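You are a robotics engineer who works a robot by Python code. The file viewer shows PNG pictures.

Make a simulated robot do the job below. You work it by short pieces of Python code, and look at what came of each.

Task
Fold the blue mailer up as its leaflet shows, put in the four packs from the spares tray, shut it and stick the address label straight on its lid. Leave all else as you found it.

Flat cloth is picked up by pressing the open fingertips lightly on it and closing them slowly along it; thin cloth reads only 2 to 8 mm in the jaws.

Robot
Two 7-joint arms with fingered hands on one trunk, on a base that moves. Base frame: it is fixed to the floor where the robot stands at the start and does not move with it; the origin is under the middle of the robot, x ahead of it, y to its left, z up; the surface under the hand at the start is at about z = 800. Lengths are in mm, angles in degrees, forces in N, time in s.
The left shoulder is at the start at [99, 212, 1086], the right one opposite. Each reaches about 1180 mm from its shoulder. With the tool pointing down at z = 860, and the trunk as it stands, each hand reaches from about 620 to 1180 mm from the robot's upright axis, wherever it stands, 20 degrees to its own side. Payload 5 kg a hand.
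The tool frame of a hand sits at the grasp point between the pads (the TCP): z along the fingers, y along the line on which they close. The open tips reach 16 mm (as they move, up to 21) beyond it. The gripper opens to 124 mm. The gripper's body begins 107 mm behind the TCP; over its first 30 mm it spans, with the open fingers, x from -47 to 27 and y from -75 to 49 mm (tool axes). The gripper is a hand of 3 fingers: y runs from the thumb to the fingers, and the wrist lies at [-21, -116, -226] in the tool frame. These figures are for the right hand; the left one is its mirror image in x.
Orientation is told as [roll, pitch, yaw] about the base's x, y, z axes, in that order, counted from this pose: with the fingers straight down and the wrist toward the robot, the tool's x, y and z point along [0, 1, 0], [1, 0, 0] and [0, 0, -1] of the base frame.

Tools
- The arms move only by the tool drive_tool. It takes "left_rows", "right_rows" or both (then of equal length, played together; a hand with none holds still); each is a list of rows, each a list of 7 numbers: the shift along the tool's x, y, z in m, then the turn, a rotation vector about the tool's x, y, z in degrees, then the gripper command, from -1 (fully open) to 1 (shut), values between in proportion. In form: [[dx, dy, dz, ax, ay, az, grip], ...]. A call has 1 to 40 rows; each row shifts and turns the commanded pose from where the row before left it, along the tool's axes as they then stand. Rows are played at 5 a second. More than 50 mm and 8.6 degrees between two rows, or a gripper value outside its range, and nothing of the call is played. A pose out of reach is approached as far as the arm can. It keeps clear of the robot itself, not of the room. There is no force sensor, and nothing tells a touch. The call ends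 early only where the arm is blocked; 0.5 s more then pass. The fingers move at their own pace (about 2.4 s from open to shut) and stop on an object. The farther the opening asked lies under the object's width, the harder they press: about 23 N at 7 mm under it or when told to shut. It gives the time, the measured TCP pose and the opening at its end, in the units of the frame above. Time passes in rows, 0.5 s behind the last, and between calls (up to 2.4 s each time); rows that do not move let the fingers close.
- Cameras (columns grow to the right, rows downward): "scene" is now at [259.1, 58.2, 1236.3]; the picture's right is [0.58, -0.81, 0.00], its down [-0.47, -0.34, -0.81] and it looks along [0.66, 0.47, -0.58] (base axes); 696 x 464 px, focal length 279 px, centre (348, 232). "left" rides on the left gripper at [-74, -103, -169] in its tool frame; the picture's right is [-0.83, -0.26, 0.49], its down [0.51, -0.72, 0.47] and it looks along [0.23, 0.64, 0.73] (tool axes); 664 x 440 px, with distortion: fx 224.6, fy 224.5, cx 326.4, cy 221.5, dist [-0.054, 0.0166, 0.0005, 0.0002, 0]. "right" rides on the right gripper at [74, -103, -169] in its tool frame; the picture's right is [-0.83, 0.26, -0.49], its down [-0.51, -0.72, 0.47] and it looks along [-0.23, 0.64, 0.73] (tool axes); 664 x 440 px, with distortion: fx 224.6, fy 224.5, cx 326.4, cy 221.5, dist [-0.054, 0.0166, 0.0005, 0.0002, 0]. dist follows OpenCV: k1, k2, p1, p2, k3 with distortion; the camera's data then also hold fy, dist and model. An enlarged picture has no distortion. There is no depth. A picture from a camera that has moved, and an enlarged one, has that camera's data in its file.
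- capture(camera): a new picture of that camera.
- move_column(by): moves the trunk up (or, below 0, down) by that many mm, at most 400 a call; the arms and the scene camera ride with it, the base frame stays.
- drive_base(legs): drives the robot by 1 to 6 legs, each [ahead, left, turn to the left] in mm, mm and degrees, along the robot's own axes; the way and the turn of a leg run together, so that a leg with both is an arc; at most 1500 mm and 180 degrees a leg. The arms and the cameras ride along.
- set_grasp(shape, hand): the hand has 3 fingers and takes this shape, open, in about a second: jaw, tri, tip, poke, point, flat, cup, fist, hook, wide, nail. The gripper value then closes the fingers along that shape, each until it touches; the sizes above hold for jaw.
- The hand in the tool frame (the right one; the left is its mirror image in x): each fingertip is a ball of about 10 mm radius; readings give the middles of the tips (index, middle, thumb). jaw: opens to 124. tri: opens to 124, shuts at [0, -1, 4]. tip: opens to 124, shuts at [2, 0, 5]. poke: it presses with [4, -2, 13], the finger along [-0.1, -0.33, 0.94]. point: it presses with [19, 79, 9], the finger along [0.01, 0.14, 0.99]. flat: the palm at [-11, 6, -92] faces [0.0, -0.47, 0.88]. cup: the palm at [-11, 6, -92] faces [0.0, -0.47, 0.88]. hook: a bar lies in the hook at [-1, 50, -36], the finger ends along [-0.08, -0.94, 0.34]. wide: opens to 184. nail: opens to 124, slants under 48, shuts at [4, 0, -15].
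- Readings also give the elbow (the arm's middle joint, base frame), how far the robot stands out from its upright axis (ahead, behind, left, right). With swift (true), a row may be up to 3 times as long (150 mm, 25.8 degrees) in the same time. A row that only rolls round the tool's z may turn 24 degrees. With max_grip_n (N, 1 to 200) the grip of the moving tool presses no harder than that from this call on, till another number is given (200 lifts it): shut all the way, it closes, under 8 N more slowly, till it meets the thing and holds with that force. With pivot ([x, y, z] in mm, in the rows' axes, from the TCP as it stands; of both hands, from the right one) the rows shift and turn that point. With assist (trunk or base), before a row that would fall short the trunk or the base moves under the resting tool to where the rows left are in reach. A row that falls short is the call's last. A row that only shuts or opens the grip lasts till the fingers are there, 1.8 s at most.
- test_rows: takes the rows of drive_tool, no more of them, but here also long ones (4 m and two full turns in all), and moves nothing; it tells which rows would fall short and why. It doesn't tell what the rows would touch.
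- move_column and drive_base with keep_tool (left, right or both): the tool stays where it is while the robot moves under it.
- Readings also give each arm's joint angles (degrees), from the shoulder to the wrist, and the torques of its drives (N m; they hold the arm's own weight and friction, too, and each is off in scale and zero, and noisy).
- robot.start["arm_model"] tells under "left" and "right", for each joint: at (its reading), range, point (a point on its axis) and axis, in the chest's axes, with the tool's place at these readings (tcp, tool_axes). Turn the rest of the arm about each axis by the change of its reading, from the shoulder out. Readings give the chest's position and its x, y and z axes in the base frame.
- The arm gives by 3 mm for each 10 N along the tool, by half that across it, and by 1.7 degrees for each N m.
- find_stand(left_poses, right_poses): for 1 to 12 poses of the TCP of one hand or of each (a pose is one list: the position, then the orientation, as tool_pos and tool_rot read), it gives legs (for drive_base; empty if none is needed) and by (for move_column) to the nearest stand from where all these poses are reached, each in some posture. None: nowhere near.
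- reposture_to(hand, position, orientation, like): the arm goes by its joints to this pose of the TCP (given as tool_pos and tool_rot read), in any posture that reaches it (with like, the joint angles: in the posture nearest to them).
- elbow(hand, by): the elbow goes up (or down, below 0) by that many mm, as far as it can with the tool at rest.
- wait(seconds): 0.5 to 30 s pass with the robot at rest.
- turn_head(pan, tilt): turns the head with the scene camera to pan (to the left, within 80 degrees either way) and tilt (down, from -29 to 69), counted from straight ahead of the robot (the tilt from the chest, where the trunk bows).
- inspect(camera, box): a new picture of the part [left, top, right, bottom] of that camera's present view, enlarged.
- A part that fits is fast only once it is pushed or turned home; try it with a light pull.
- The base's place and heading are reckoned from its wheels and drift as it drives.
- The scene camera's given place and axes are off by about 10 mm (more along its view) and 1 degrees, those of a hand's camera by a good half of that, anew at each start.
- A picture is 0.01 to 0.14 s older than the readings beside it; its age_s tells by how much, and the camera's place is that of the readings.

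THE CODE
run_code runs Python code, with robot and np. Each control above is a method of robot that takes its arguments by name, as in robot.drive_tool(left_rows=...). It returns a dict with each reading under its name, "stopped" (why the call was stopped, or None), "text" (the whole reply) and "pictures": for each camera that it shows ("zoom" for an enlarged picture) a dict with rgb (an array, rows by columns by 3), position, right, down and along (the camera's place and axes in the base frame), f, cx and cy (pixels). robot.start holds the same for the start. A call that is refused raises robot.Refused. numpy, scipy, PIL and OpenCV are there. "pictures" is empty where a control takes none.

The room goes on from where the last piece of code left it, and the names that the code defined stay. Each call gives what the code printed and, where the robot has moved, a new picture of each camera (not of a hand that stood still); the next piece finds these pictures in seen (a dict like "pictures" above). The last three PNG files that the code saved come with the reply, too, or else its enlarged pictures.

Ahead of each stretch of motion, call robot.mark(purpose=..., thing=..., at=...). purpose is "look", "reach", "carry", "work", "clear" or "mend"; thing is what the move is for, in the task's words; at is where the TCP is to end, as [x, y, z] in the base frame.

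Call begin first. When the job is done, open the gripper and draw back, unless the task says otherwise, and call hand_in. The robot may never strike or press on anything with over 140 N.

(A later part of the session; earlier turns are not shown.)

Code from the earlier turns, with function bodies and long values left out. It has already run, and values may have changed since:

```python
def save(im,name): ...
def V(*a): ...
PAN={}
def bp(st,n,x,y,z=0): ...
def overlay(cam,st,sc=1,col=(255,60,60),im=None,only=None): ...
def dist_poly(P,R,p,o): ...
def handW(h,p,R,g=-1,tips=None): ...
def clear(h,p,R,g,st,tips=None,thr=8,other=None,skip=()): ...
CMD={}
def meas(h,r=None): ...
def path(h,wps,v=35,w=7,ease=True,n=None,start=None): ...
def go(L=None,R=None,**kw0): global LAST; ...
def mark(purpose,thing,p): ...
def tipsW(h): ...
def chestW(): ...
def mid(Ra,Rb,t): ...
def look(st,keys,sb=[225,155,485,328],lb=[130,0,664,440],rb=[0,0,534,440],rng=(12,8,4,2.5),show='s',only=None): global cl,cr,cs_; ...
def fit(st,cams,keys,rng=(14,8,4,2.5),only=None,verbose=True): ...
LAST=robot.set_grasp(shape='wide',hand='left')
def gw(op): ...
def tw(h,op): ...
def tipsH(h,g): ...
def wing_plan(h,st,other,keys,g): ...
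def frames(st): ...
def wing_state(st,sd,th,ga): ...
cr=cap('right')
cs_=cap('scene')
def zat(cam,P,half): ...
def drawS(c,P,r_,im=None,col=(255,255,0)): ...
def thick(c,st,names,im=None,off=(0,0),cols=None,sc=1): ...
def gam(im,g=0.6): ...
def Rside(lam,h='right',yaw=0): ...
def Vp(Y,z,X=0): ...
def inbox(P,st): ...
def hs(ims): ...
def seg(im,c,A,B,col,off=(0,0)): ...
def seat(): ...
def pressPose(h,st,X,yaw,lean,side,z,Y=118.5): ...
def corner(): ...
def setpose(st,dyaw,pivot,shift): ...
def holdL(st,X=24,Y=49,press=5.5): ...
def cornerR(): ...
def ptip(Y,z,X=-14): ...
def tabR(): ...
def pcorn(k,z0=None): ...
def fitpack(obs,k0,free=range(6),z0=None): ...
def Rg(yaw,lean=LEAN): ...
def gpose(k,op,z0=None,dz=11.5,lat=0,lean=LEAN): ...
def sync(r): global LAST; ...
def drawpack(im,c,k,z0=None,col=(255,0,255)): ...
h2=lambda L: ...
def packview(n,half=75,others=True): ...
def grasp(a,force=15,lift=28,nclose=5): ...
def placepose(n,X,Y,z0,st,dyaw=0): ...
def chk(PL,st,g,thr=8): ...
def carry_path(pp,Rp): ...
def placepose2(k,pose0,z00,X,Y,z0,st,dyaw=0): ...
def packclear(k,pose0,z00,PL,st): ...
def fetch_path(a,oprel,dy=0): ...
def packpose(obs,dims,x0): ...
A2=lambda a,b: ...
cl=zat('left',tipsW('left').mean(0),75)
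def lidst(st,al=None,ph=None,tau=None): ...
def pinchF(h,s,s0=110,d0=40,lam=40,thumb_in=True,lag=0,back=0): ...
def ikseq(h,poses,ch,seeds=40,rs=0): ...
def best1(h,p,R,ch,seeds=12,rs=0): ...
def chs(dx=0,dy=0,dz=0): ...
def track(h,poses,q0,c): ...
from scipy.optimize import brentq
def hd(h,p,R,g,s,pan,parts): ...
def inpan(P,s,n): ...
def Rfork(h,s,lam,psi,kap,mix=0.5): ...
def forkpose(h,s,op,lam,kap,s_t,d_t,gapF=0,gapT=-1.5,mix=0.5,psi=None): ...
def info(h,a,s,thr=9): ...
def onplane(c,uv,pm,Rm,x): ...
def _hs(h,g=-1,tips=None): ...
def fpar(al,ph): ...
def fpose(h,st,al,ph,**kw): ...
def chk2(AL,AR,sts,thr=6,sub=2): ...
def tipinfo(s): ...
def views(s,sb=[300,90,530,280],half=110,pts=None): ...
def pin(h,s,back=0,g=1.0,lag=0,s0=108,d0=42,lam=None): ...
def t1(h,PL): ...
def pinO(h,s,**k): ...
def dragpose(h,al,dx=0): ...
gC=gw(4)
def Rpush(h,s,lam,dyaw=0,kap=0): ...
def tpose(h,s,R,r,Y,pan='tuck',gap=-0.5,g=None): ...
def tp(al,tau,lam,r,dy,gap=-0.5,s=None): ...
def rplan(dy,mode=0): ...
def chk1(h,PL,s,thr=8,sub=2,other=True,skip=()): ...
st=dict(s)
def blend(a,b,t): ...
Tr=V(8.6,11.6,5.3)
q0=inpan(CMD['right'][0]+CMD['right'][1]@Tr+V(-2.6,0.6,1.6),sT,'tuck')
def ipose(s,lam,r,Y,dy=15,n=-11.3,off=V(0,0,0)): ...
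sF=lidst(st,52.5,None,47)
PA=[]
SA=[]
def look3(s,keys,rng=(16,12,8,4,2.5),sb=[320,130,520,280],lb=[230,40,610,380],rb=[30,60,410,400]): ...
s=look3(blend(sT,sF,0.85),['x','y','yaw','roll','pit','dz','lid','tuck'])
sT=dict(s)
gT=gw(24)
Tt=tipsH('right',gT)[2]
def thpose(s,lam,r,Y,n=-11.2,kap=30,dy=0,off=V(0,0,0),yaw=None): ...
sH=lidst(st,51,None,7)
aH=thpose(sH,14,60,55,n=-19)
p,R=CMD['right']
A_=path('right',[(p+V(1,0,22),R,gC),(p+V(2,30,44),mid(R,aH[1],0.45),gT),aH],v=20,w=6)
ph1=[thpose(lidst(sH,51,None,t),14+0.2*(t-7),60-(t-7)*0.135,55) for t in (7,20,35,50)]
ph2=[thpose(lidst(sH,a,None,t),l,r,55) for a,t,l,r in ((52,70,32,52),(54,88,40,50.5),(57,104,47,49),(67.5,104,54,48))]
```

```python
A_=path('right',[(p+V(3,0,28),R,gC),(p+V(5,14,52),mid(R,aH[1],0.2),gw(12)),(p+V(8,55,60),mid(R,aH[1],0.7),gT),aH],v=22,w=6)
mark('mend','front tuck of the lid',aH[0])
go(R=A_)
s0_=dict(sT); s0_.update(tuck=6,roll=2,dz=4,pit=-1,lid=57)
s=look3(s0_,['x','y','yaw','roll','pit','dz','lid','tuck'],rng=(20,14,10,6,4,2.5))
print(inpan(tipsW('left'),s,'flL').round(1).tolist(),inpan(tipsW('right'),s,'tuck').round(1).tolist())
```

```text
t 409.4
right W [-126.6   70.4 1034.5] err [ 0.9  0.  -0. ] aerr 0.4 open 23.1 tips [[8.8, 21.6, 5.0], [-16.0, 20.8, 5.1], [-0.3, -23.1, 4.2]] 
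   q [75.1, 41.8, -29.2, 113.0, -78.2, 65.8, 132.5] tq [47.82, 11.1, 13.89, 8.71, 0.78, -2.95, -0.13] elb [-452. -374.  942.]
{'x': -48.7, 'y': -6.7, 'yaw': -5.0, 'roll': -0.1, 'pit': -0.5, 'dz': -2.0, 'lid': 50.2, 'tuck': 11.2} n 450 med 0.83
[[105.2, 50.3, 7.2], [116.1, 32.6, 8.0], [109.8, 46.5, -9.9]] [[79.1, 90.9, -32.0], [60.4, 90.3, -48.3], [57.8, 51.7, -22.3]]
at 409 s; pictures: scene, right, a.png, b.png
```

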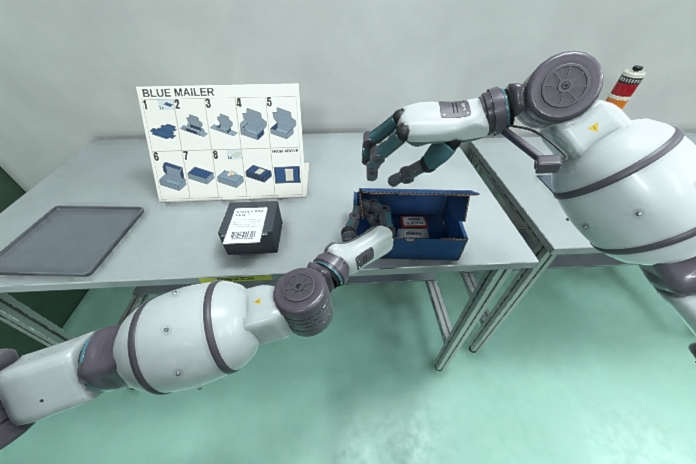

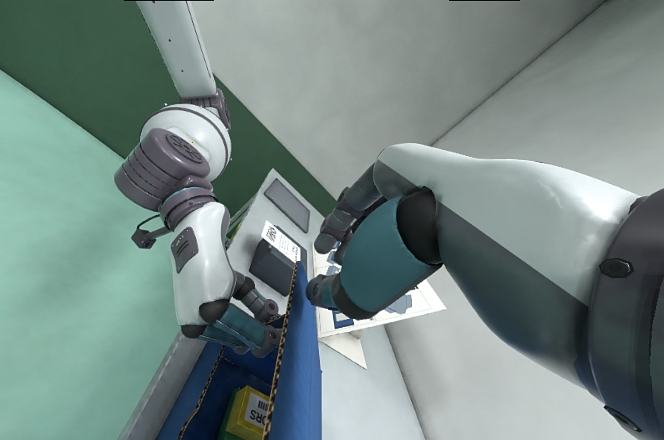

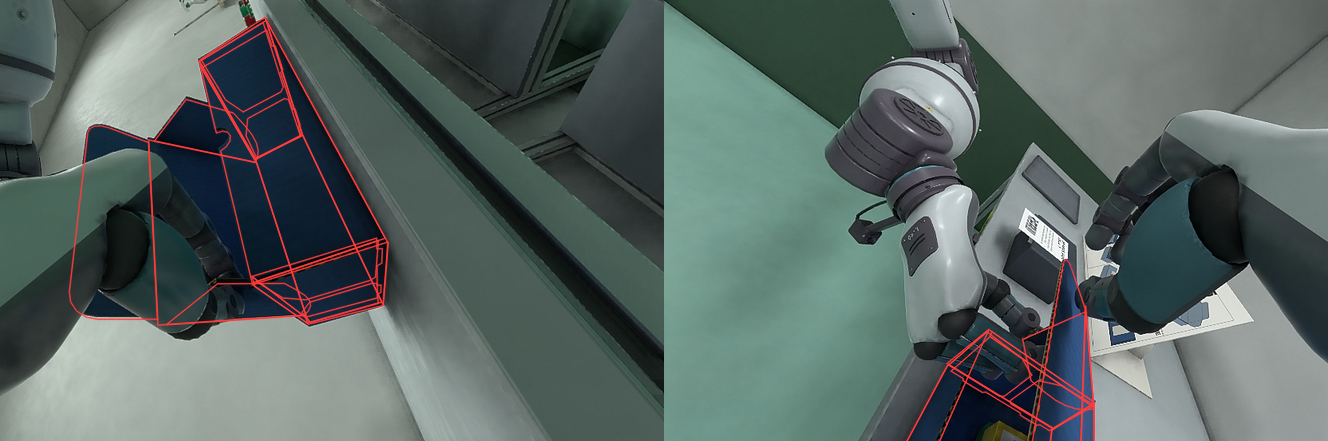

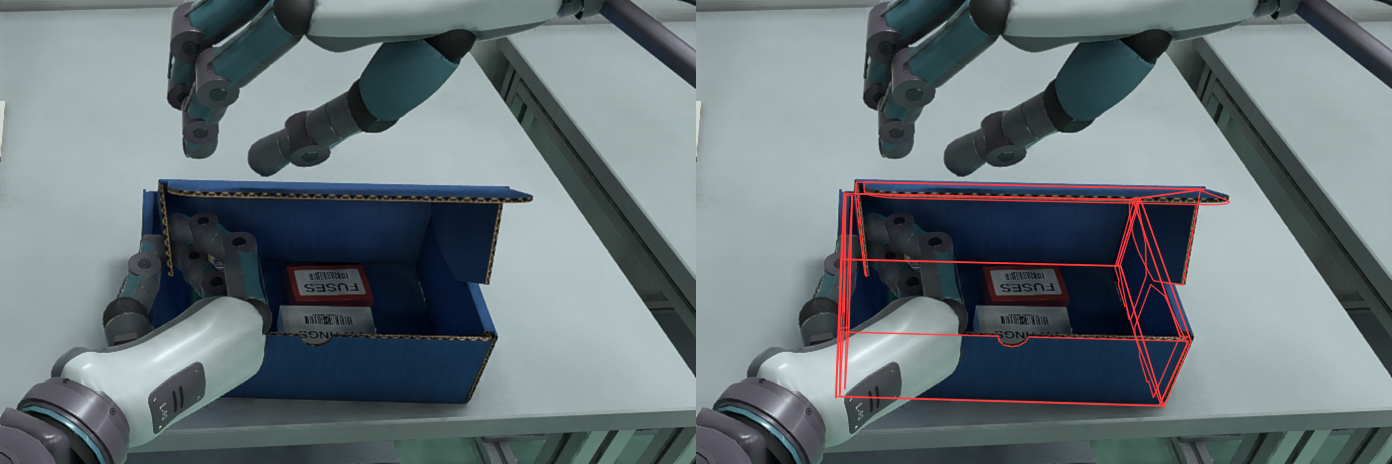

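```python
st=dict(s); st.update(roll=0,pit=-0.3,dz=-1.2); aN=st['lid']+st['B']-90
ph1=[thpose(lidst(st,None,None,11),14,60,55,n=-14)]+[thpose(lidst(st,None,None,t),14+0.3*(t-11),60-(t-11)*0.15,55,off=V(0,0,-0.04*(t-11))) for t in (14,21,29,37,44,49,51)]
mark('work','front tuck of the lid',ph1[-1][0])
go(R=ph1)
s=look3(lidst(st,None,None,48),['x','y','yaw','roll','pit','dz','lid','tuck'],rng=(20,14,10,6,4,2.5))
print(inpan(tipsW('left'),s,'flL').round(1).tolist(),inpan(tipsW('right'),s,'tuck').round(1).tolist())
```

```text
t 411.5
right W [-144.5   75.7  987.4] err [-1.7  1.6  2. ] aerr 0.2 open 24.3 tips [[8.8, 21.6, 5.0], [-16.0, 20.8, 5.1], [-0.3, -23.1, 4.2]] 
   q [66.0, 43.9, -27.7, 119.5, -84.1, 58.0, 121.8] tq [39.27, 12.93, 11.53, 5.72, 0.19, -1.43, 0.02] elb [-504. -386.  910.]
{'x': -45.9, 'y': -3.0, 'yaw': -4.8, 'roll': 1.3, 'pit': -0.5, 'dz': 2.3, 'lid': 54.4, 'tuck': 49.1} n 402 med 0.68
[[105.7, 48.9, 11.5], [116.9, 31.8, 11.8], [109.8, 45.0, -5.6]] [[62.2, 95.5, -34.7], [37.8, 95.1, -39.5], [48.5, 56.1, -16.3]]
at 412 s; pictures: scene, right, a.png, b.png
```

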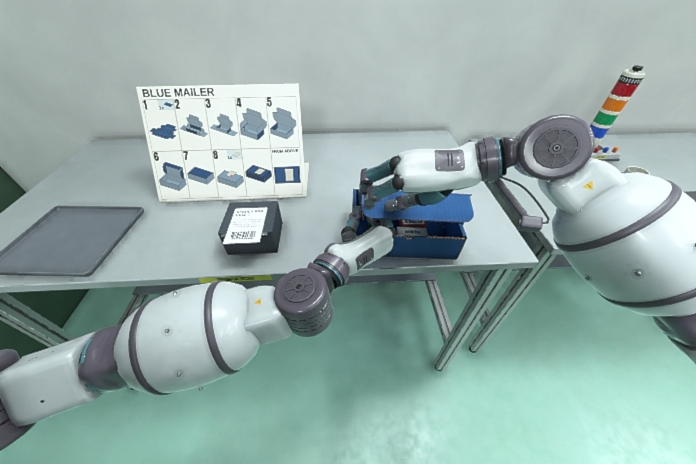

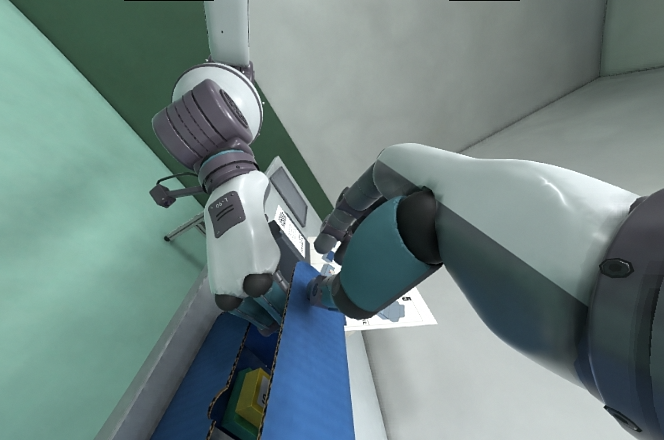

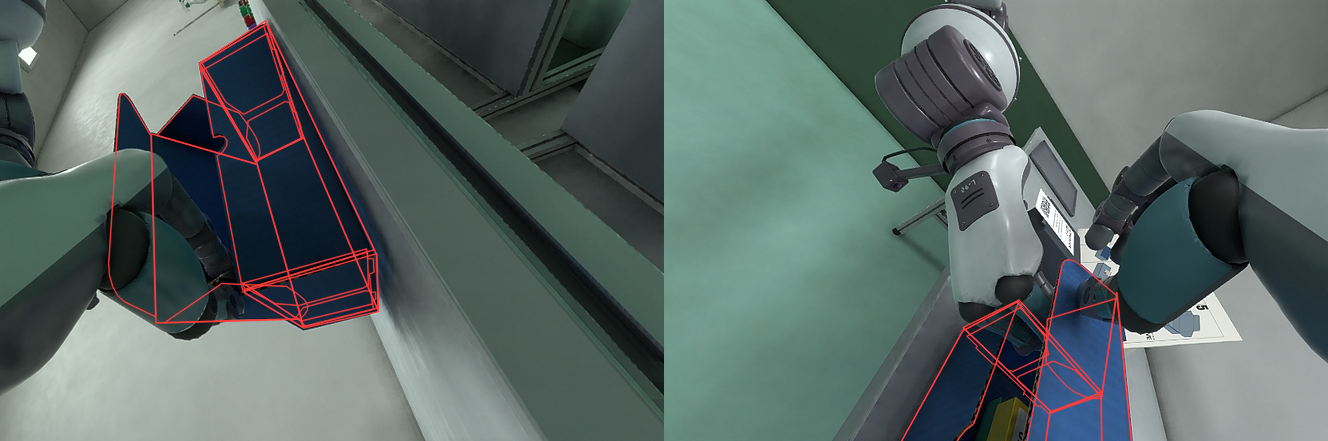

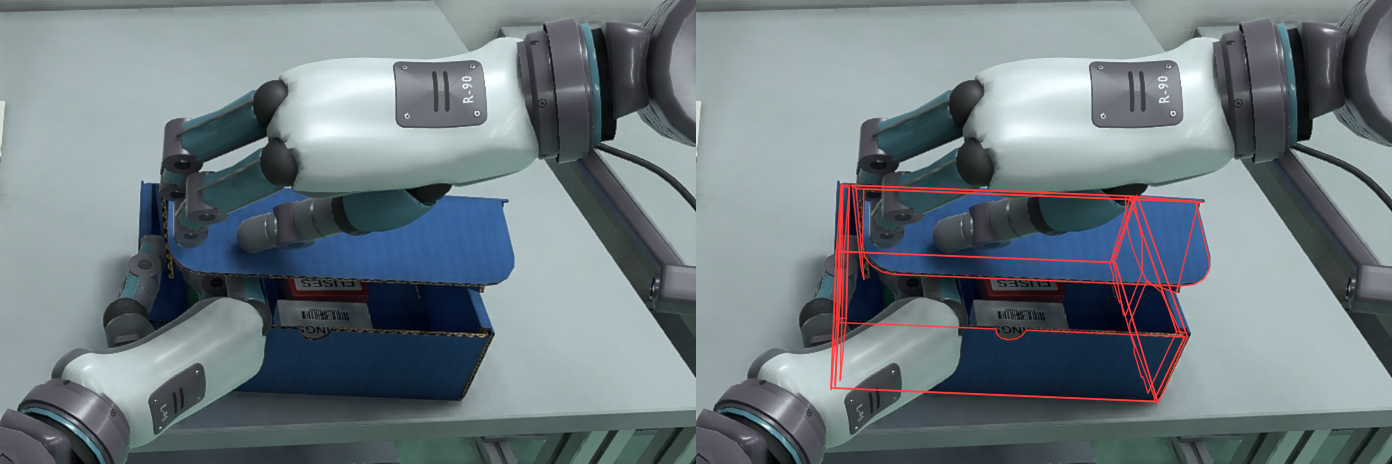

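```python
sP=dict(s); sN=dict(st); sN.update(x=-47.5,y=-5.5,yaw=-4.9,roll=0,pit=-0.3,dz=-1.2,lid=50.8,tuck=29)
TC=np.array([[8.6,11.6,5.3],[-16.4,11.2,5.3],[0.4,-12.2,2.9]])
def npose(s,lam,dy,kap,k,r,Y,n):
    R=Rpush('right',s,lam,dy,kap); return (bp(s,'tuck',305+r,Y,n)-R@TC[k],R,gC)
c_=chestW()
for dy,kap,lam in ((15,0,20),(30,0,22),(38,0,24),(38,5,24),(45,5,26),(45,10,28),(55,15,28)):
    a=npose(sN,lam,dy,kap,0,77.5,0,0); Q,E=track('right',[(a[0],a[1])],LAST['right_joint angles'],c_)
    print(dy,kap,lam,inpan(TC@a[1].T+a[0],sN,'tuck').round(1).tolist(),Q[0].round())
```

```text
15 0 20 [[77.5, 0.0, 0.0], [56.5, 6.1, -12.2], [66.5, -20.9, -9.2]] [ 85.  47. -39. 119. -91.  85. 131.]
30 0 22 [[77.5, 0.0, 0.0], [59.0, 12.2, -11.6], [62.7, -16.5, -12.2]] [ 94.  48. -49. 116. -85.  86. 119.]
38 0 24 [[77.5, 0.0, 0.0], [61.0, 15.1, -11.2], [61.4, -13.7, -13.9]] [ 98.  48. -54. 116. -83.  87. 112.]
38 5 24 [[77.5, 0.0, 0.0], [61.7, 15.0, -12.3], [60.7, -13.9, -12.9]] [ 94.  49. -49. 115. -82.  87. 108.]
45 5 26 [[77.5, 0.0, 0.0], [63.9, 17.3, -11.8], [60.1, -11.2, -14.5]] [ 98.  49. -54. 115. -81.  87. 102.]
45 10 28 [[77.5, -0.0, 0.0], [65.3, 17.1, -13.5], [60.0, -11.3, -14.3]] [ 92.  49. -47. 116. -81.  86.  98.]
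55 15 28 [[77.5, 0.0, 0.0], [69.2, 19.6, -13.2], [58.8, -7.3, -15.4]] [ 95.  50. -51. 114. -76.  87.  86.]
at 412 s; pictures: none, as the robot has not moved
```

```python
RN=Rpush('right',sN,30,22,-6); parts=['idx','idxtip','mid','midtip','thb','thbtip']
def notch(s,Y=0,out=0,R=RN):
    # middle tip on the face, index against the free edge
    def at(r): return bp(s,'tuck',305+r,Y,-11.3)-R@TC[1]
    f=lambda r: hd('right',at(r),R,gC,s,'tuck',['idx','idxtip'])[0]+0.3
    r=brentq(f,47.5,70) if f(47.5)<0 else 47.5
    return (at(r+out),R,gC),r
for al,tau in ((50.3,29),(50.3,40),(50.5,50),(51,58),(51.5,63)):
    s_=lidst(sN,al,None,tau); a,r=notch(s_); print(tau,round(r,1),a[0].round(1),inpan(TC@RN.T+a[0],s_,'tuck').round(1).tolist())
aNo=notch(sN)[0]; p,R=CMD['right']; sR=lidst(sN,50,None,24)
aU=notch(sR,out=5)[0]; nrm=-frames(sR)['tuck'][0][:,2]
AR=path('right',[(p+V(1,-1,18),R,gT),(p+V(0,-12,42),mid(R,RN,0.15),gw(14)),(aU[0]+nrm*20+V(0,18,0),mid(R,RN,0.8),gC),(aU[0]+nrm*5,RN,gC),(notch(lidst(sN,None,None,26.5),out=3)[0]),aNo],v=20,w=7)
print(len(AR)); chk1('right',AR,sR,thr=5,sub=1)
def backpose(s,Y=0,gap=0.7,z=60,lam=-4):
    R=Rpush('left',s,lam,0,0); T=tipsH('left',gC); p0=bp(s,'B',78.7+z,Y,0)-R@T[0]; n=-frames(s)['B'][0][:,2]
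    f=lambda d:min(hd('left',p0+n*d,R,gC,s,pn,parts)[0] for pn in ('B','lid'))-gap
    return (p0+n*brentq(f,6,30),R,gC)
aB=backpose(sN); p,R=CMD['left']; g=gw(26); z=R[:,2]; y=R[:,1]; p1=p-y*3; RB=aB[1]
AL=[(p-y*2,R,g),(p1,R,g)]+path('left',[(p1-z*44,mid(R,RB,0.05),g),(V(-135,165,950),mid(R,RB,0.3),gw(14)),(V(-55,175,990),mid(R,RB,0.62),gC),(V(40,95,960),mid(R,RB,0.92),gC),(aB[0]+V(9,6,30),RB,gC),(aB[0]+V(3,0,3),RB,gC),aB],v=36,w=7.5,start=(p1,R,g))
print(len(AL),aB[0]); o=handW('right',*aNo); P=[(CMD['left'][0],CMD['left'][1],1)]+AL
for i in range(1,len(P)):
    for t in (0.5,1):
        c=clear('left',P[i-1][0]*(1-t)+P[i][0]*t,mid(P[i-1][1],P[i][1],t),P[i][2],dict(sN,flL=89.5),thr=11,other=o)
        if c: print(i-1+t,c)
print(t1('left',AL),t1('right',AR))
```

```text
29 57.3 [-156.   -12.1  995.1] [[75.7, -8.9, 3.1], [57.3, -0.0, -11.3], [65.9, -27.6, -10.9]]
40 55.3 [-157.   -12.1  984.3] [[76.1, -8.9, -0.7], [55.3, 0.0, -11.3], [63.8, -27.6, -12.6]]
50 52.6 [-155.7  -12.2  974.4] [[74.9, -8.9, -4.5], [52.6, 0.0, -11.3], [60.8, -27.6, -14.1]]
58 48.9 [-152.7  -12.4  966.7] [[72.0, -8.9, -7.9], [48.9, 0.0, -11.3], [56.6, -27.6, -15.3]]
63 47.5 [-151.5  -12.5  961.4] [[70.8, -8.9, -10.1], [47.5, 0.0, -11.3], [54.8, -27.6, -16.0]]
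10
1.0 ['thb-tuck:-12.5']
2.0 ['thbtip-tuck:-2.4']
9.0 ['mid-tuck:-0.8']
10.0 ['mid-tuck:-8.4']
20 [ 52.8   -2.05 866.79]
0.5 ['thbtip-flL:1.1']
1 ['thbtip-flL:2.1']
1.5 ['thbtip-flL:2.6']
2 ['thbtip-flL:3.1']
2.5 ['thbtip-flL:1.9']
3 ['thbtip-flL:0.7']
3.5 ['thbtip-flL:2.4']
6 ['mid-tuck:6.5']
6.5 ['mid-tuck:2.0']
7 ['mid-tuck:2.8']
7.5 ['mid-tuck:2.7']
8 ['mid-tuck:5.2']
8.5 ['mid-tuck:10.8']
19 ['idxtip-B:7.4', 'idxtip-lid:7.4']
19.5 ['idxtip-B:4.0', 'idx-lid:4.0']
20 ['idxtip-B:0.7', 'idx-lid:0.7']
every row is in reach every row is in reach
at 412 s; pictures: scene
```

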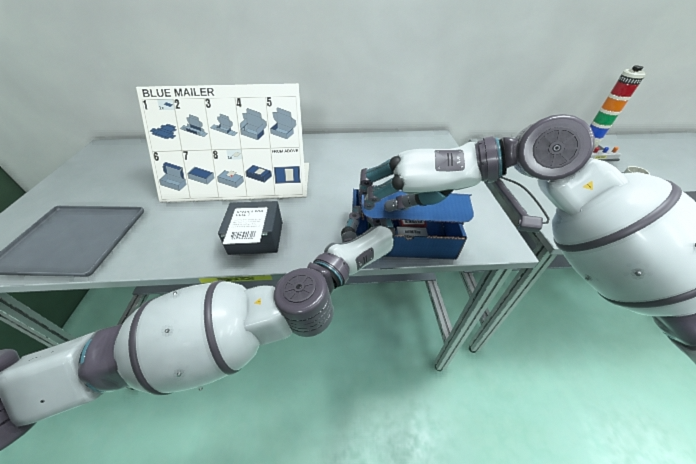

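```python
mark('reach','front tuck of the lid',aNo[0])
go(R=AR)
s=look3(sN,['x','y','yaw','roll','pit','dz','lid','tuck'],rng=(20,14,10,6,4,2.5))
print(inpan(tipsW('left'),s,'flL').round(1).tolist(),inpan(tipsW('right'),s,'tuck').round(1).tolist())
c1=zat('scene',tipsW('right')[0],32); c2=zat('left',tipsW('right')[0],50); c3=zat('right',tipsW('right')[0],60); save(hs([c1['rgb'],c2['rgb'],c3['rgb']]),'c.png')
```

```text
t 414.1
right W [-159.   -10.6  993.9] err [-2.7  1.5 -0.6] aerr 0.4 open 3.7 tips [[9.0, 11.0, 5.2], [-16.1, 11.5, 5.4], [-0.6, -13.4, 4.2]] 
   q [87.5, 48.6, -43.0, 124.3, -99.7, 86.6, 128.3] tq [44.91, 9.47, 15.4, 3.56, 0.25, -1.51, -0.13] elb [-439. -411. 1018.]
{'x': -45.4, 'y': -6.8, 'yaw': -4.4, 'roll': -0.1, 'pit': -0.6, 'dz': -1.7, 'lid': 50.7, 'tuck': 30.4} n 471 med 0.64
[[106.4, 50.7, 9.7], [117.6, 33.1, 10.1], [110.8, 46.6, -7.3]] [[80.2, -6.5, 1.6], [61.4, 3.0, -12.0], [68.2, -25.5, -11.9]]
at 414 s; pictures: scene, right, a.png, b.png
```

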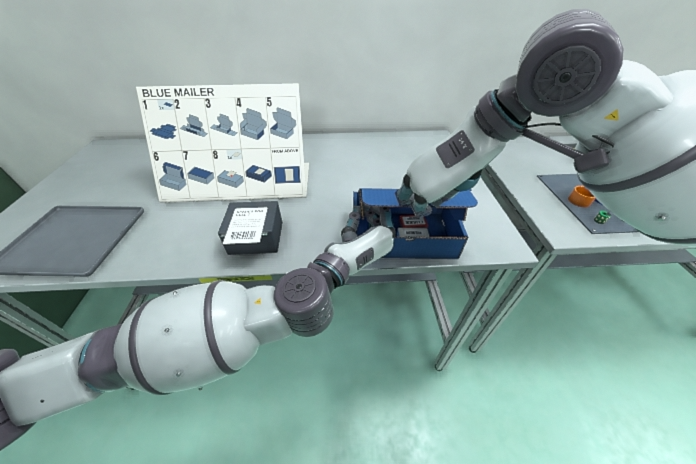

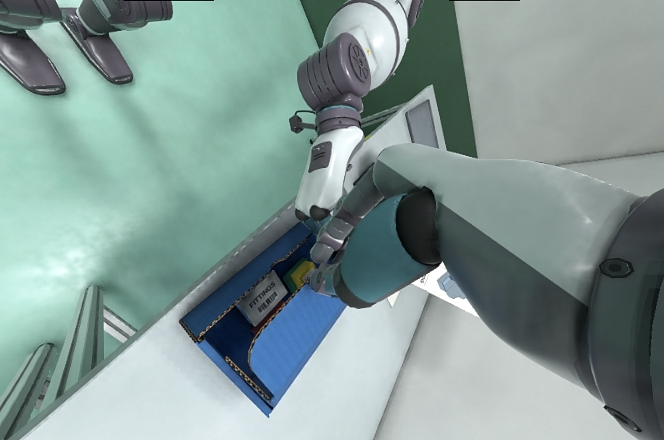

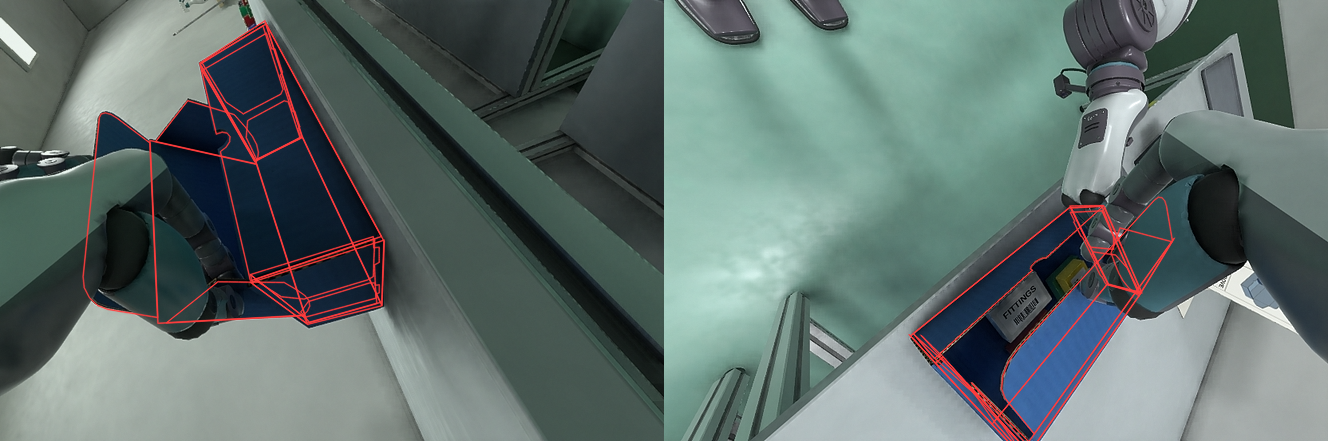

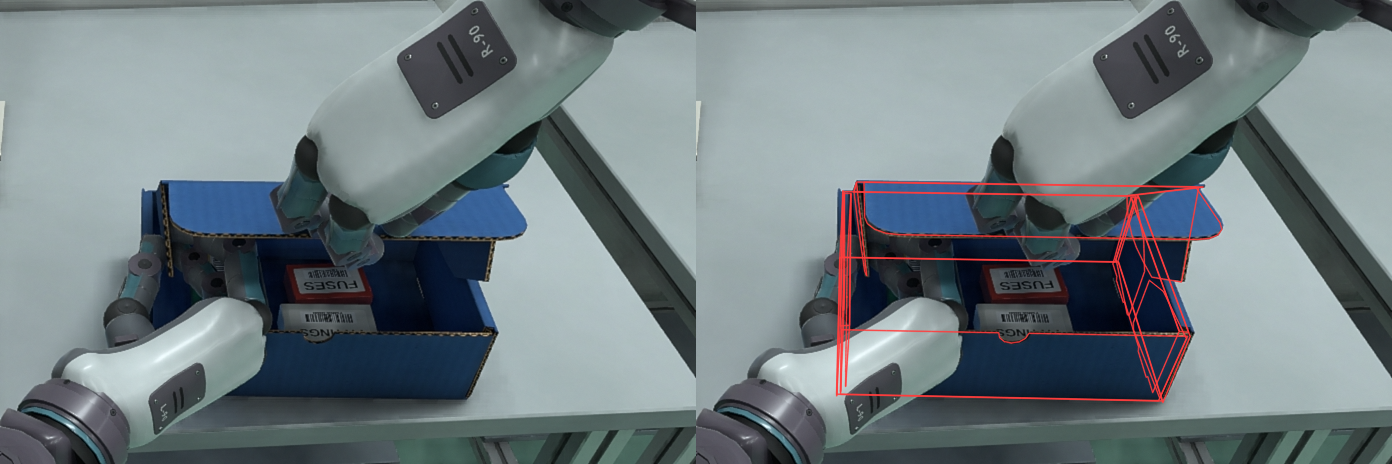

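```python
st=dict(s); st['roll']=0
aB=backpose(st,gap=2.0); p,R=CMD['left']; g=gw(28); z=R[:,2]; y=R[:,1]; p1=p-y*5; RB=aB[1]
AL=[(p-y*2.5,R,g),(p1,R,g)]+path('left',[(p1-z*44-y*2,mid(R,RB,0.05),g),(V(-138,188,942),mid(R,RB,0.3),gw(14)),(V(-55,192,985),mid(R,RB,0.62),gC),(V(42,100,958),mid(R,RB,0.92),gC),(aB[0]+V(9,6,30),RB,gC),(aB[0]+V(3,0,3),RB,gC),aB],v=36,w=7.5,start=(p1,R,g))
o=handW('right',*CMD['right'],gC); P=[(CMD['left'][0],CMD['left'][1],1)]+AL
for i in range(3,len(P)):
    for t in (0.5,1):
        c=clear('left',P[i-1][0]*(1-t)+P[i][0]*t,mid(P[i-1][1],P[i][1],t),P[i][2],dict(st,flL=89.5),thr=10,other=o)
        if c: print(i-1+t,c)
print(len(AL),t1('left',AL))
```

```text
2.5 ['thbtip-flL:6.9']
3 ['thbtip-flL:6.3']
3.5 ['thbtip-flL:7.8']
20 ['idxtip-B:8.6', 'idxtip-lid:8.6']
20.5 ['idxtip-B:5.3', 'idx-lid:5.3']
21 ['idxtip-B:2.0', 'idx-lid:2.1']
21 every row is in reach
at 414 s; pictures: scene
```

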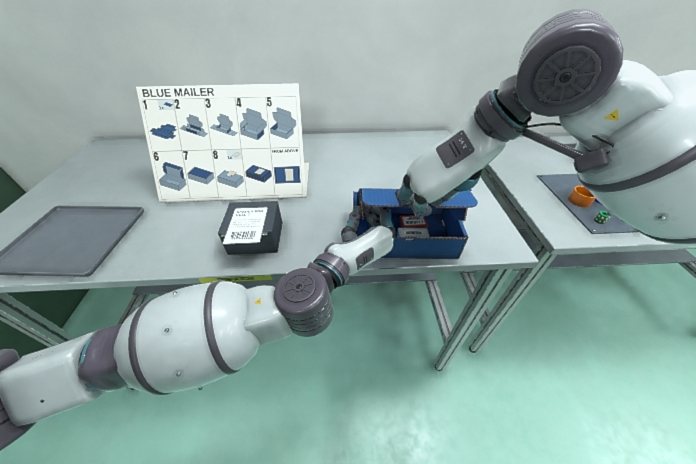

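```python
p,R=CMD['left']
AL=[(p-y*2.5,R,g),(p1,R,g)]+path('left',[(p1-z*44-y*2,mid(R,RB,0.05),g),(V(-138,188,942),mid(R,RB,0.3),gw(14)),(V(-55,192,985),mid(R,RB,0.62),gC),(V(42,100,958),mid(R,RB,0.92),gC),(aB[0]+V(9,6,32),RB,gC)],v=36,w=7.5,start=(p1,R,g))
pr,Rr=CMD['right']; AR=[(pr+V(2.0,0,0),Rr,gC),(pr+V(3.5,0,0),Rr,gC)]
mark('reach','back wall of the blue mailer',aB[0])
go(L=AL,R=AR)
s=look3(dict(st,flL=89.5),['x','y','yaw','pit','dz','lid','tuck','B'],rng=(20,14,10,6,4,2.5),lb=[250,40,630,400])
print(inbox(tipsW('left'),s).round(1).tolist(),inpan(tipsW('right'),s,'tuck').round(1).tolist())
```

```text
t 418.6
left W [ 65.1   5.2 897.2] err [ 0.2  1.8 -1.6] aerr 0.1 open 3.1 tips [[-7.6, 12.0, 4.6], [14.2, 12.0, 4.5], [-0.2, -12.7, 4.0]] 
   q [112.2, 10.6, -80.3, 53.2, 110.3, -71.2, -54.2] tq [65.27, 0.09, 16.46, 4.05, 0.97, 0.56, 0.39] elb [-232.  400. 1119.]
right W [-154.2  -12.   992.8] err [-1.4  0.2 -1.7] aerr 0.3 open 2.8 tips [[9.1, 11.6, 5.2], [-16.1, 11.5, 5.4], [0.1, -13.2, 4.0]] 
   q [87.7, 48.2, -43.2, 123.7, -99.8, 86.7, 128.0] tq [42.55, 9.92, 16.15, 3.84, 0.03, -1.65, -0.14] elb [-437. -410. 1020.]
{'x': -44.1, 'y': -7.0, 'yaw': -4.0, 'pit': -0.5, 'dz': -0.9, 'lid': 52.2, 'tuck': 29.4, 'B': 89.0} n 514 med 0.69
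[[100.9, 7.9, 89.5], [122.6, 7.7, 87.8], [108.5, 32.5, 89.4]] [[76.7, -5.7, 2.0], [57.6, 3.2, -11.9], [65.4, -25.4, -11.6]]
at 419 s; pictures: scene, right, left, a.png, b.png
```

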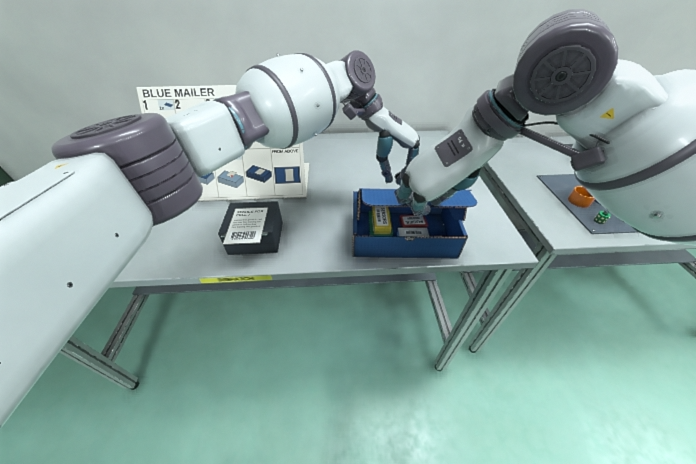

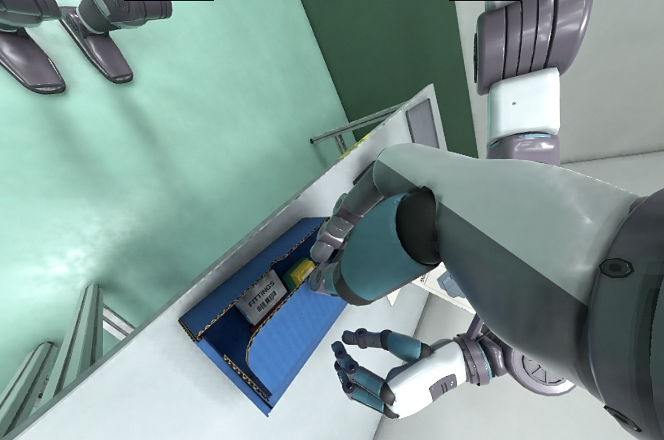

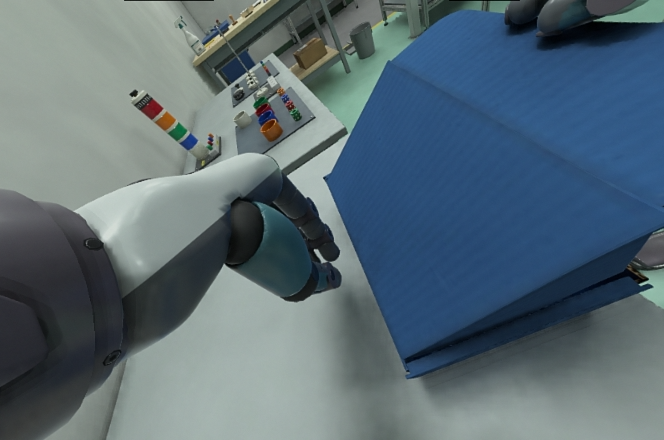

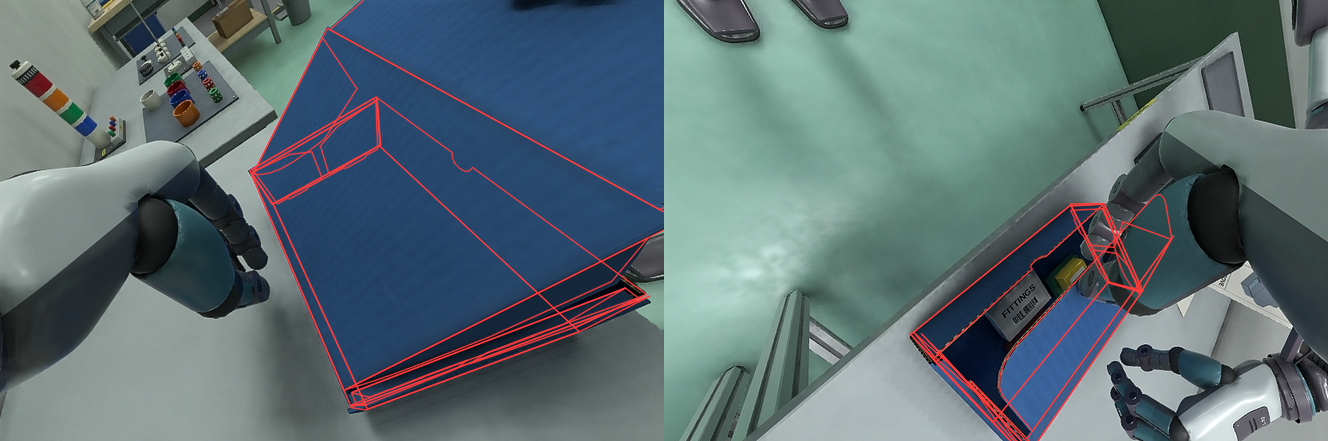

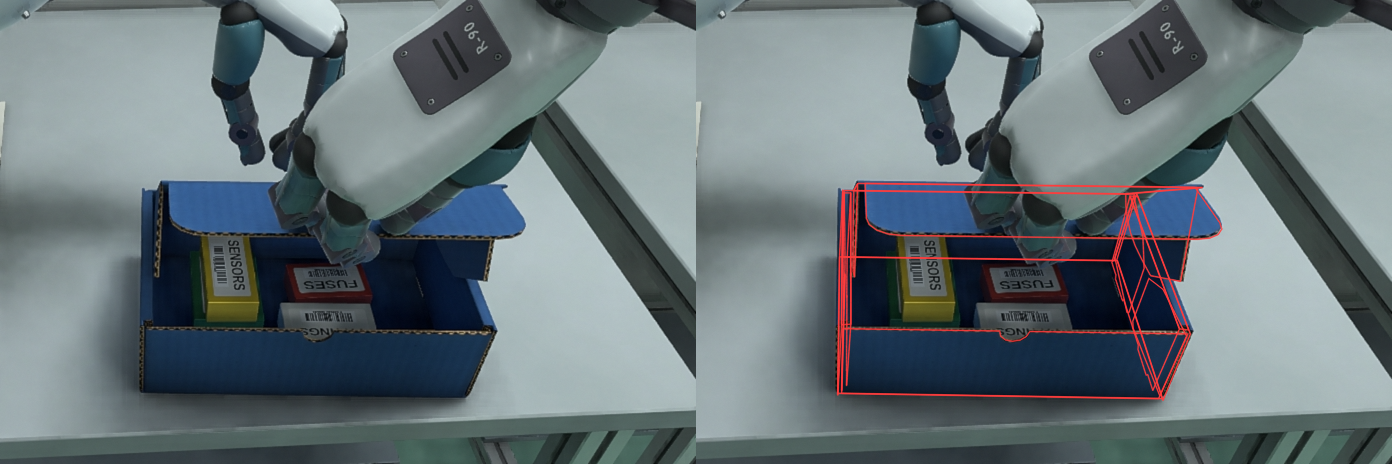

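```python
st=dict(s); aB=backpose(st,Y=-3,gap=0.3); p,R=CMD['left']; aB=(aB[0]+V(-0.2,-1.5,1.0),aB[1],gC)
AL=[((p+aB[0])/2+V(1,0,4),aB[1],gC),(aB[0]+V(3,0,3),aB[1],gC),aB]
OFR=V(1.8,-0.3,-0.5); AR=[];SS=[]; rprev=None
for al,tau,lam in ((51.2,32,31),(51.2,39,33),(51.2,47,36),(51.3,55,39),(51.5,63,41),(52,71,41),(52.7,79,39),(53.5,87,36),(54.5,94,33),(55.5,100,31),(56.5,104,30)):
    s_=lidst(st,al,None,tau); R_=Rpush('right',sN,lam,22,-6); rel=lam-(al+tau-90)
    if rel>=12: a,r=notch(s_,Y=3,R=R_)
    else: r=rprev-0.19*(relp-rel); a=(bp(s_,'tuck',305+r,3,-11.5)-R_@TC[1],R_,gC)
    rprev,relp=r,rel; AR.append((a[0]+OFR,R_,gC)); SS.append(s_); print(al,tau,round(rel),round(r,1),AR[-1][0].round(1),clear('right',*a,s_,thr=3))
hold=(CMD['right'][0],CMD['right'][1],gC)
mark('work','front tuck of the lid',AR[-1][0])
go(L=AL,R=[hold]*3+AR)
s=look3(SS[-1],['x','y','yaw','pit','dz','lid','tuck','B','F'],rng=(20,14,10,6,4,2.5),lb=[250,20,660,400])
print(inbox(tipsW('left'),s).round(1).tolist(),inpan(tipsW('right'),s,'tuck').round(1).tolist())
```

```text
51.2 32 38 56.7 [-152.6  -12.3  988.6] ['mid-tuck:-0.5']
51.2 39 33 55.7 [-153.5  -12.2  981.3] ['idxtip-tuck:-0.3']
51.2 47 28 54.7 [-153.3  -12.2  972.9] ['idxtip-tuck:-0.3']
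51.3 55 23 53.3 [-152.   -12.3  964.5] ['idxtip-tuck:-0.3']
51.5 63 16 51.3 [-149.2  -12.5  956.8] ['idxtip-tuck:-0.3']
52 71 8 49.7 [-146.5  -12.7  949.4] ['midtip-tuck:0.2']
52.7 79 -3 47.6 [-143.   -13.   942.7] ['midtip-tuck:0.3']
53.5 87 -14 45.4 [-138.8  -13.3  937.1] ['midtip-tuck:0.5']
54.5 94 -26 43.3 [-135.1  -13.5  932.4] ['midtip-tuck:0.6']
55.5 100 -34 41.6 [-131.9  -13.7  928.5] ['midtip-tuck:0.7']
56.5 104 -40 40.4 [-130.   -13.9  925.3] ['midtip-tuck:0.8']
t 422.0
left W [ 58.2  -6.  867.9] err [ 2.3  0.5 -0.4] aerr 0.3 open 2.8 tips [[-8.7, 11.0, 4.9], [14.2, 12.0, 4.5], [-0.2, -12.7, 4.0]] 
   q [110.0, 10.3, -80.5, 54.3, 108.5, -68.7, -53.2] tq [62.03, -1.11, 16.23, 5.99, 1.48, -0.23, 0.38] elb [-234.  397. 1100.]
right W [-133.4  -14.9  925.3] err [-3.5 -1.  -0. ] aerr 0.3 open 2.8 tips [[9.1, 11.6, 5.2], [-15.3, 11.8, 5.7], [0.1, -13.2, 4.0]] 
   q [82.1, 48.0, -45.2, 120.5, -105.0, 81.9, 122.9] tq [44.41, 8.57, 14.95, 3.82, -0.67, -2.23, -0.42] elb [-453. -408.  991.]
{'x': -40.3, 'y': -5.5, 'yaw': -3.8, 'pit': 0.4, 'dz': 1.3, 'lid': 58.7, 'tuck': 98.4, 'B': 89.3, 'F': 86.7} n 412 med 0.64
[[88.9, -5.0, 59.2], [111.8, -6.0, 58.2], [97.4, 18.7, 59.6]] [[62.2, -8.6, -27.5], [44.7, 0.2, -13.0], [46.1, -28.3, -20.2]]
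at 422 s; pictures: scene, right, left, a.png, b.png
```

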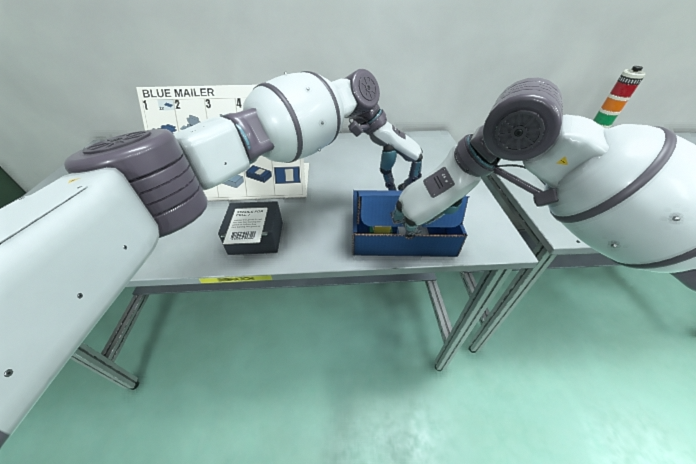

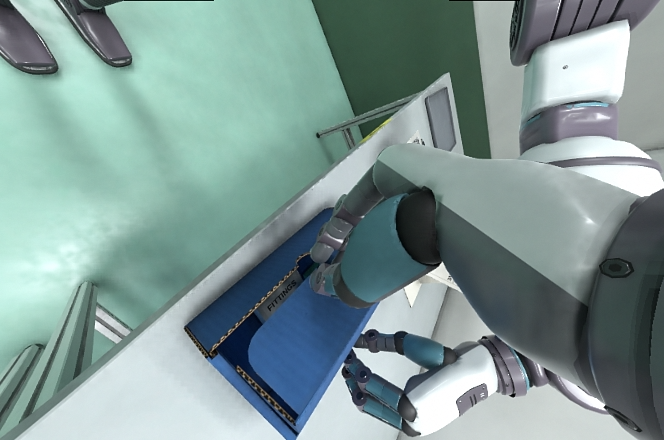

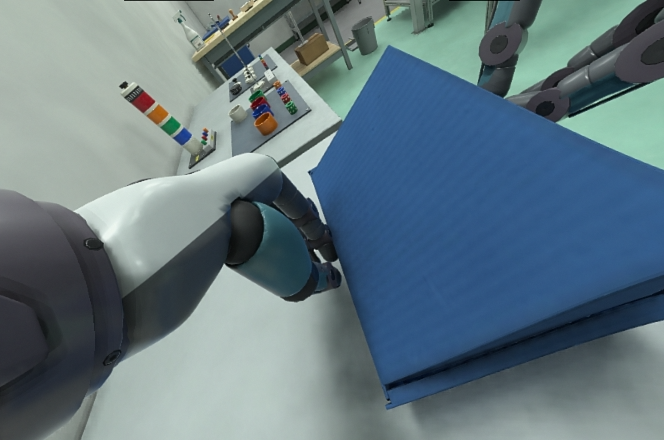

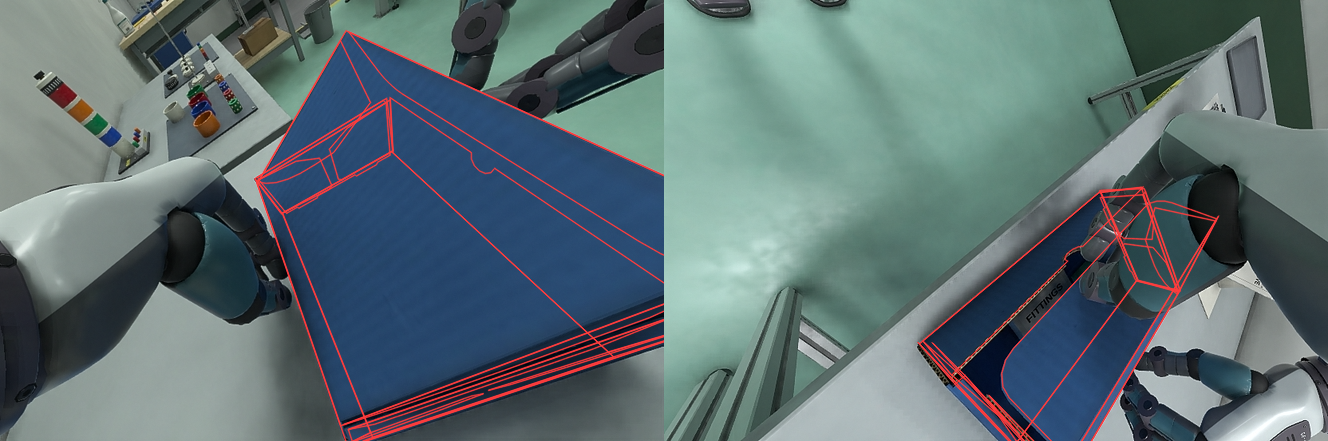

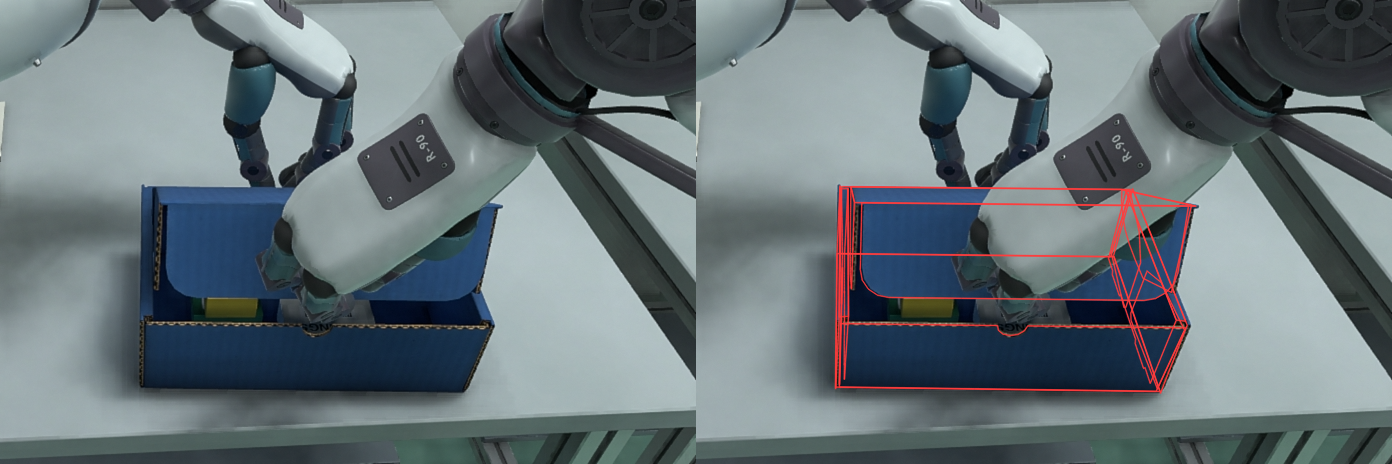

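```python
st=dict(s); pm,Rm=meas('right'); OFR=CMD['right'][0]-pm; R_=CMD['right'][1]; q0=inpan(pm+Rm@TC[1],st,'tuck'); th0=st['lid']+st['tuck']
AR=[];SS=[]
for lj,tau in ((59.3,101),(61,103.5),(63.5,104),(66,104),(68.5,103.5),(70.3,103)):
    s_=dict(st,lid=lj,tuck=tau); r=q0[0]-0.19*(lj+tau-th0); a=(bp(s_,'tuck',305+r,q0[1],q0[2])-R_@TC[1],R_,gC)
    AR.append((a[0]+OFR,R_,gC)); SS.append(s_); print(lj,tau,round(r,1),AR[-1][0].round(1),inbox(bp(s_,'tuck',371.3,0,-1.45),s_).round(1),clear('right',*a,s_,thr=7,skip=('tuck',)))
print('wall top inner',inbox(bp(st,'F',-151.5,50,1.45),st).round(1))
go(R=AR)
s=look3(SS[-1],['x','y','yaw','pit','dz','lid','tuck','B','F'],rng=(12,8,6,4,2.5),lb=[250,20,660,400])
print(inpan(tipsW('right'),s,'tuck').round(1).tolist(),inbox(bp(s,'tuck',371.3,0,-1.45),s).round(1))
c3=zat('right',bp(s,'F',-151.5,-75,0),70); save(c3['rgb'],'c.png')
```

```text
59.3 101 42.9 [-128.6  -13.9  923. ] [-76.2  -0.   91. ] []
61 103.5 42.1 [-128.1  -14.   918. ] [-73.9  -0.   85.4] []
63.5 104 41.5 [-129.2  -13.9  911.4] [-73.8   0.   78.6] []
66 104 41.0 [-130.5  -13.8  905. ] [-73.9  -0.   71.9] []
68.5 103.5 40.6 [-131.8  -13.7  898.5] [-74.3   0.   65.3] []
70.3 103 40.4 [-132.7  -13.7  893.9] [-74.5   0.   60.5] ['mid-F:4.4']
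wall top inner [-81.4  50.   72.8]
t 423.7
right W [-133.1  -12.7  894.3] err [-0.5  1.   0.4] aerr 0.5 open 3.1 tips [[9.1, 11.6, 5.2], [-16.3, 13.2, 6.2], [0.1, -13.2, 4.0]] 
   q [79.7, 48.5, -46.8, 120.3, -107.2, 79.0, 121.9] tq [46.87, 9.93, 16.21, 5.73, -0.52, -2.27, -0.18] elb [-463. -408.  981.]
{'x': -42.9, 'y': -4.7, 'yaw': -4.3, 'pit': 1.1, 'dz': 2.6, 'lid': 71.2, 'tuck': 109.2, 'B': 88.8, 'F': 85.4} n 427 med 0.84
[[51.1, -7.9, -33.8], [40.6, 2.8, -13.2], [38.9, -27.4, -20.8]] [-66.7   0.   58.8]
at 424 s; pictures: scene, right, a.png, b.png, c.png
```

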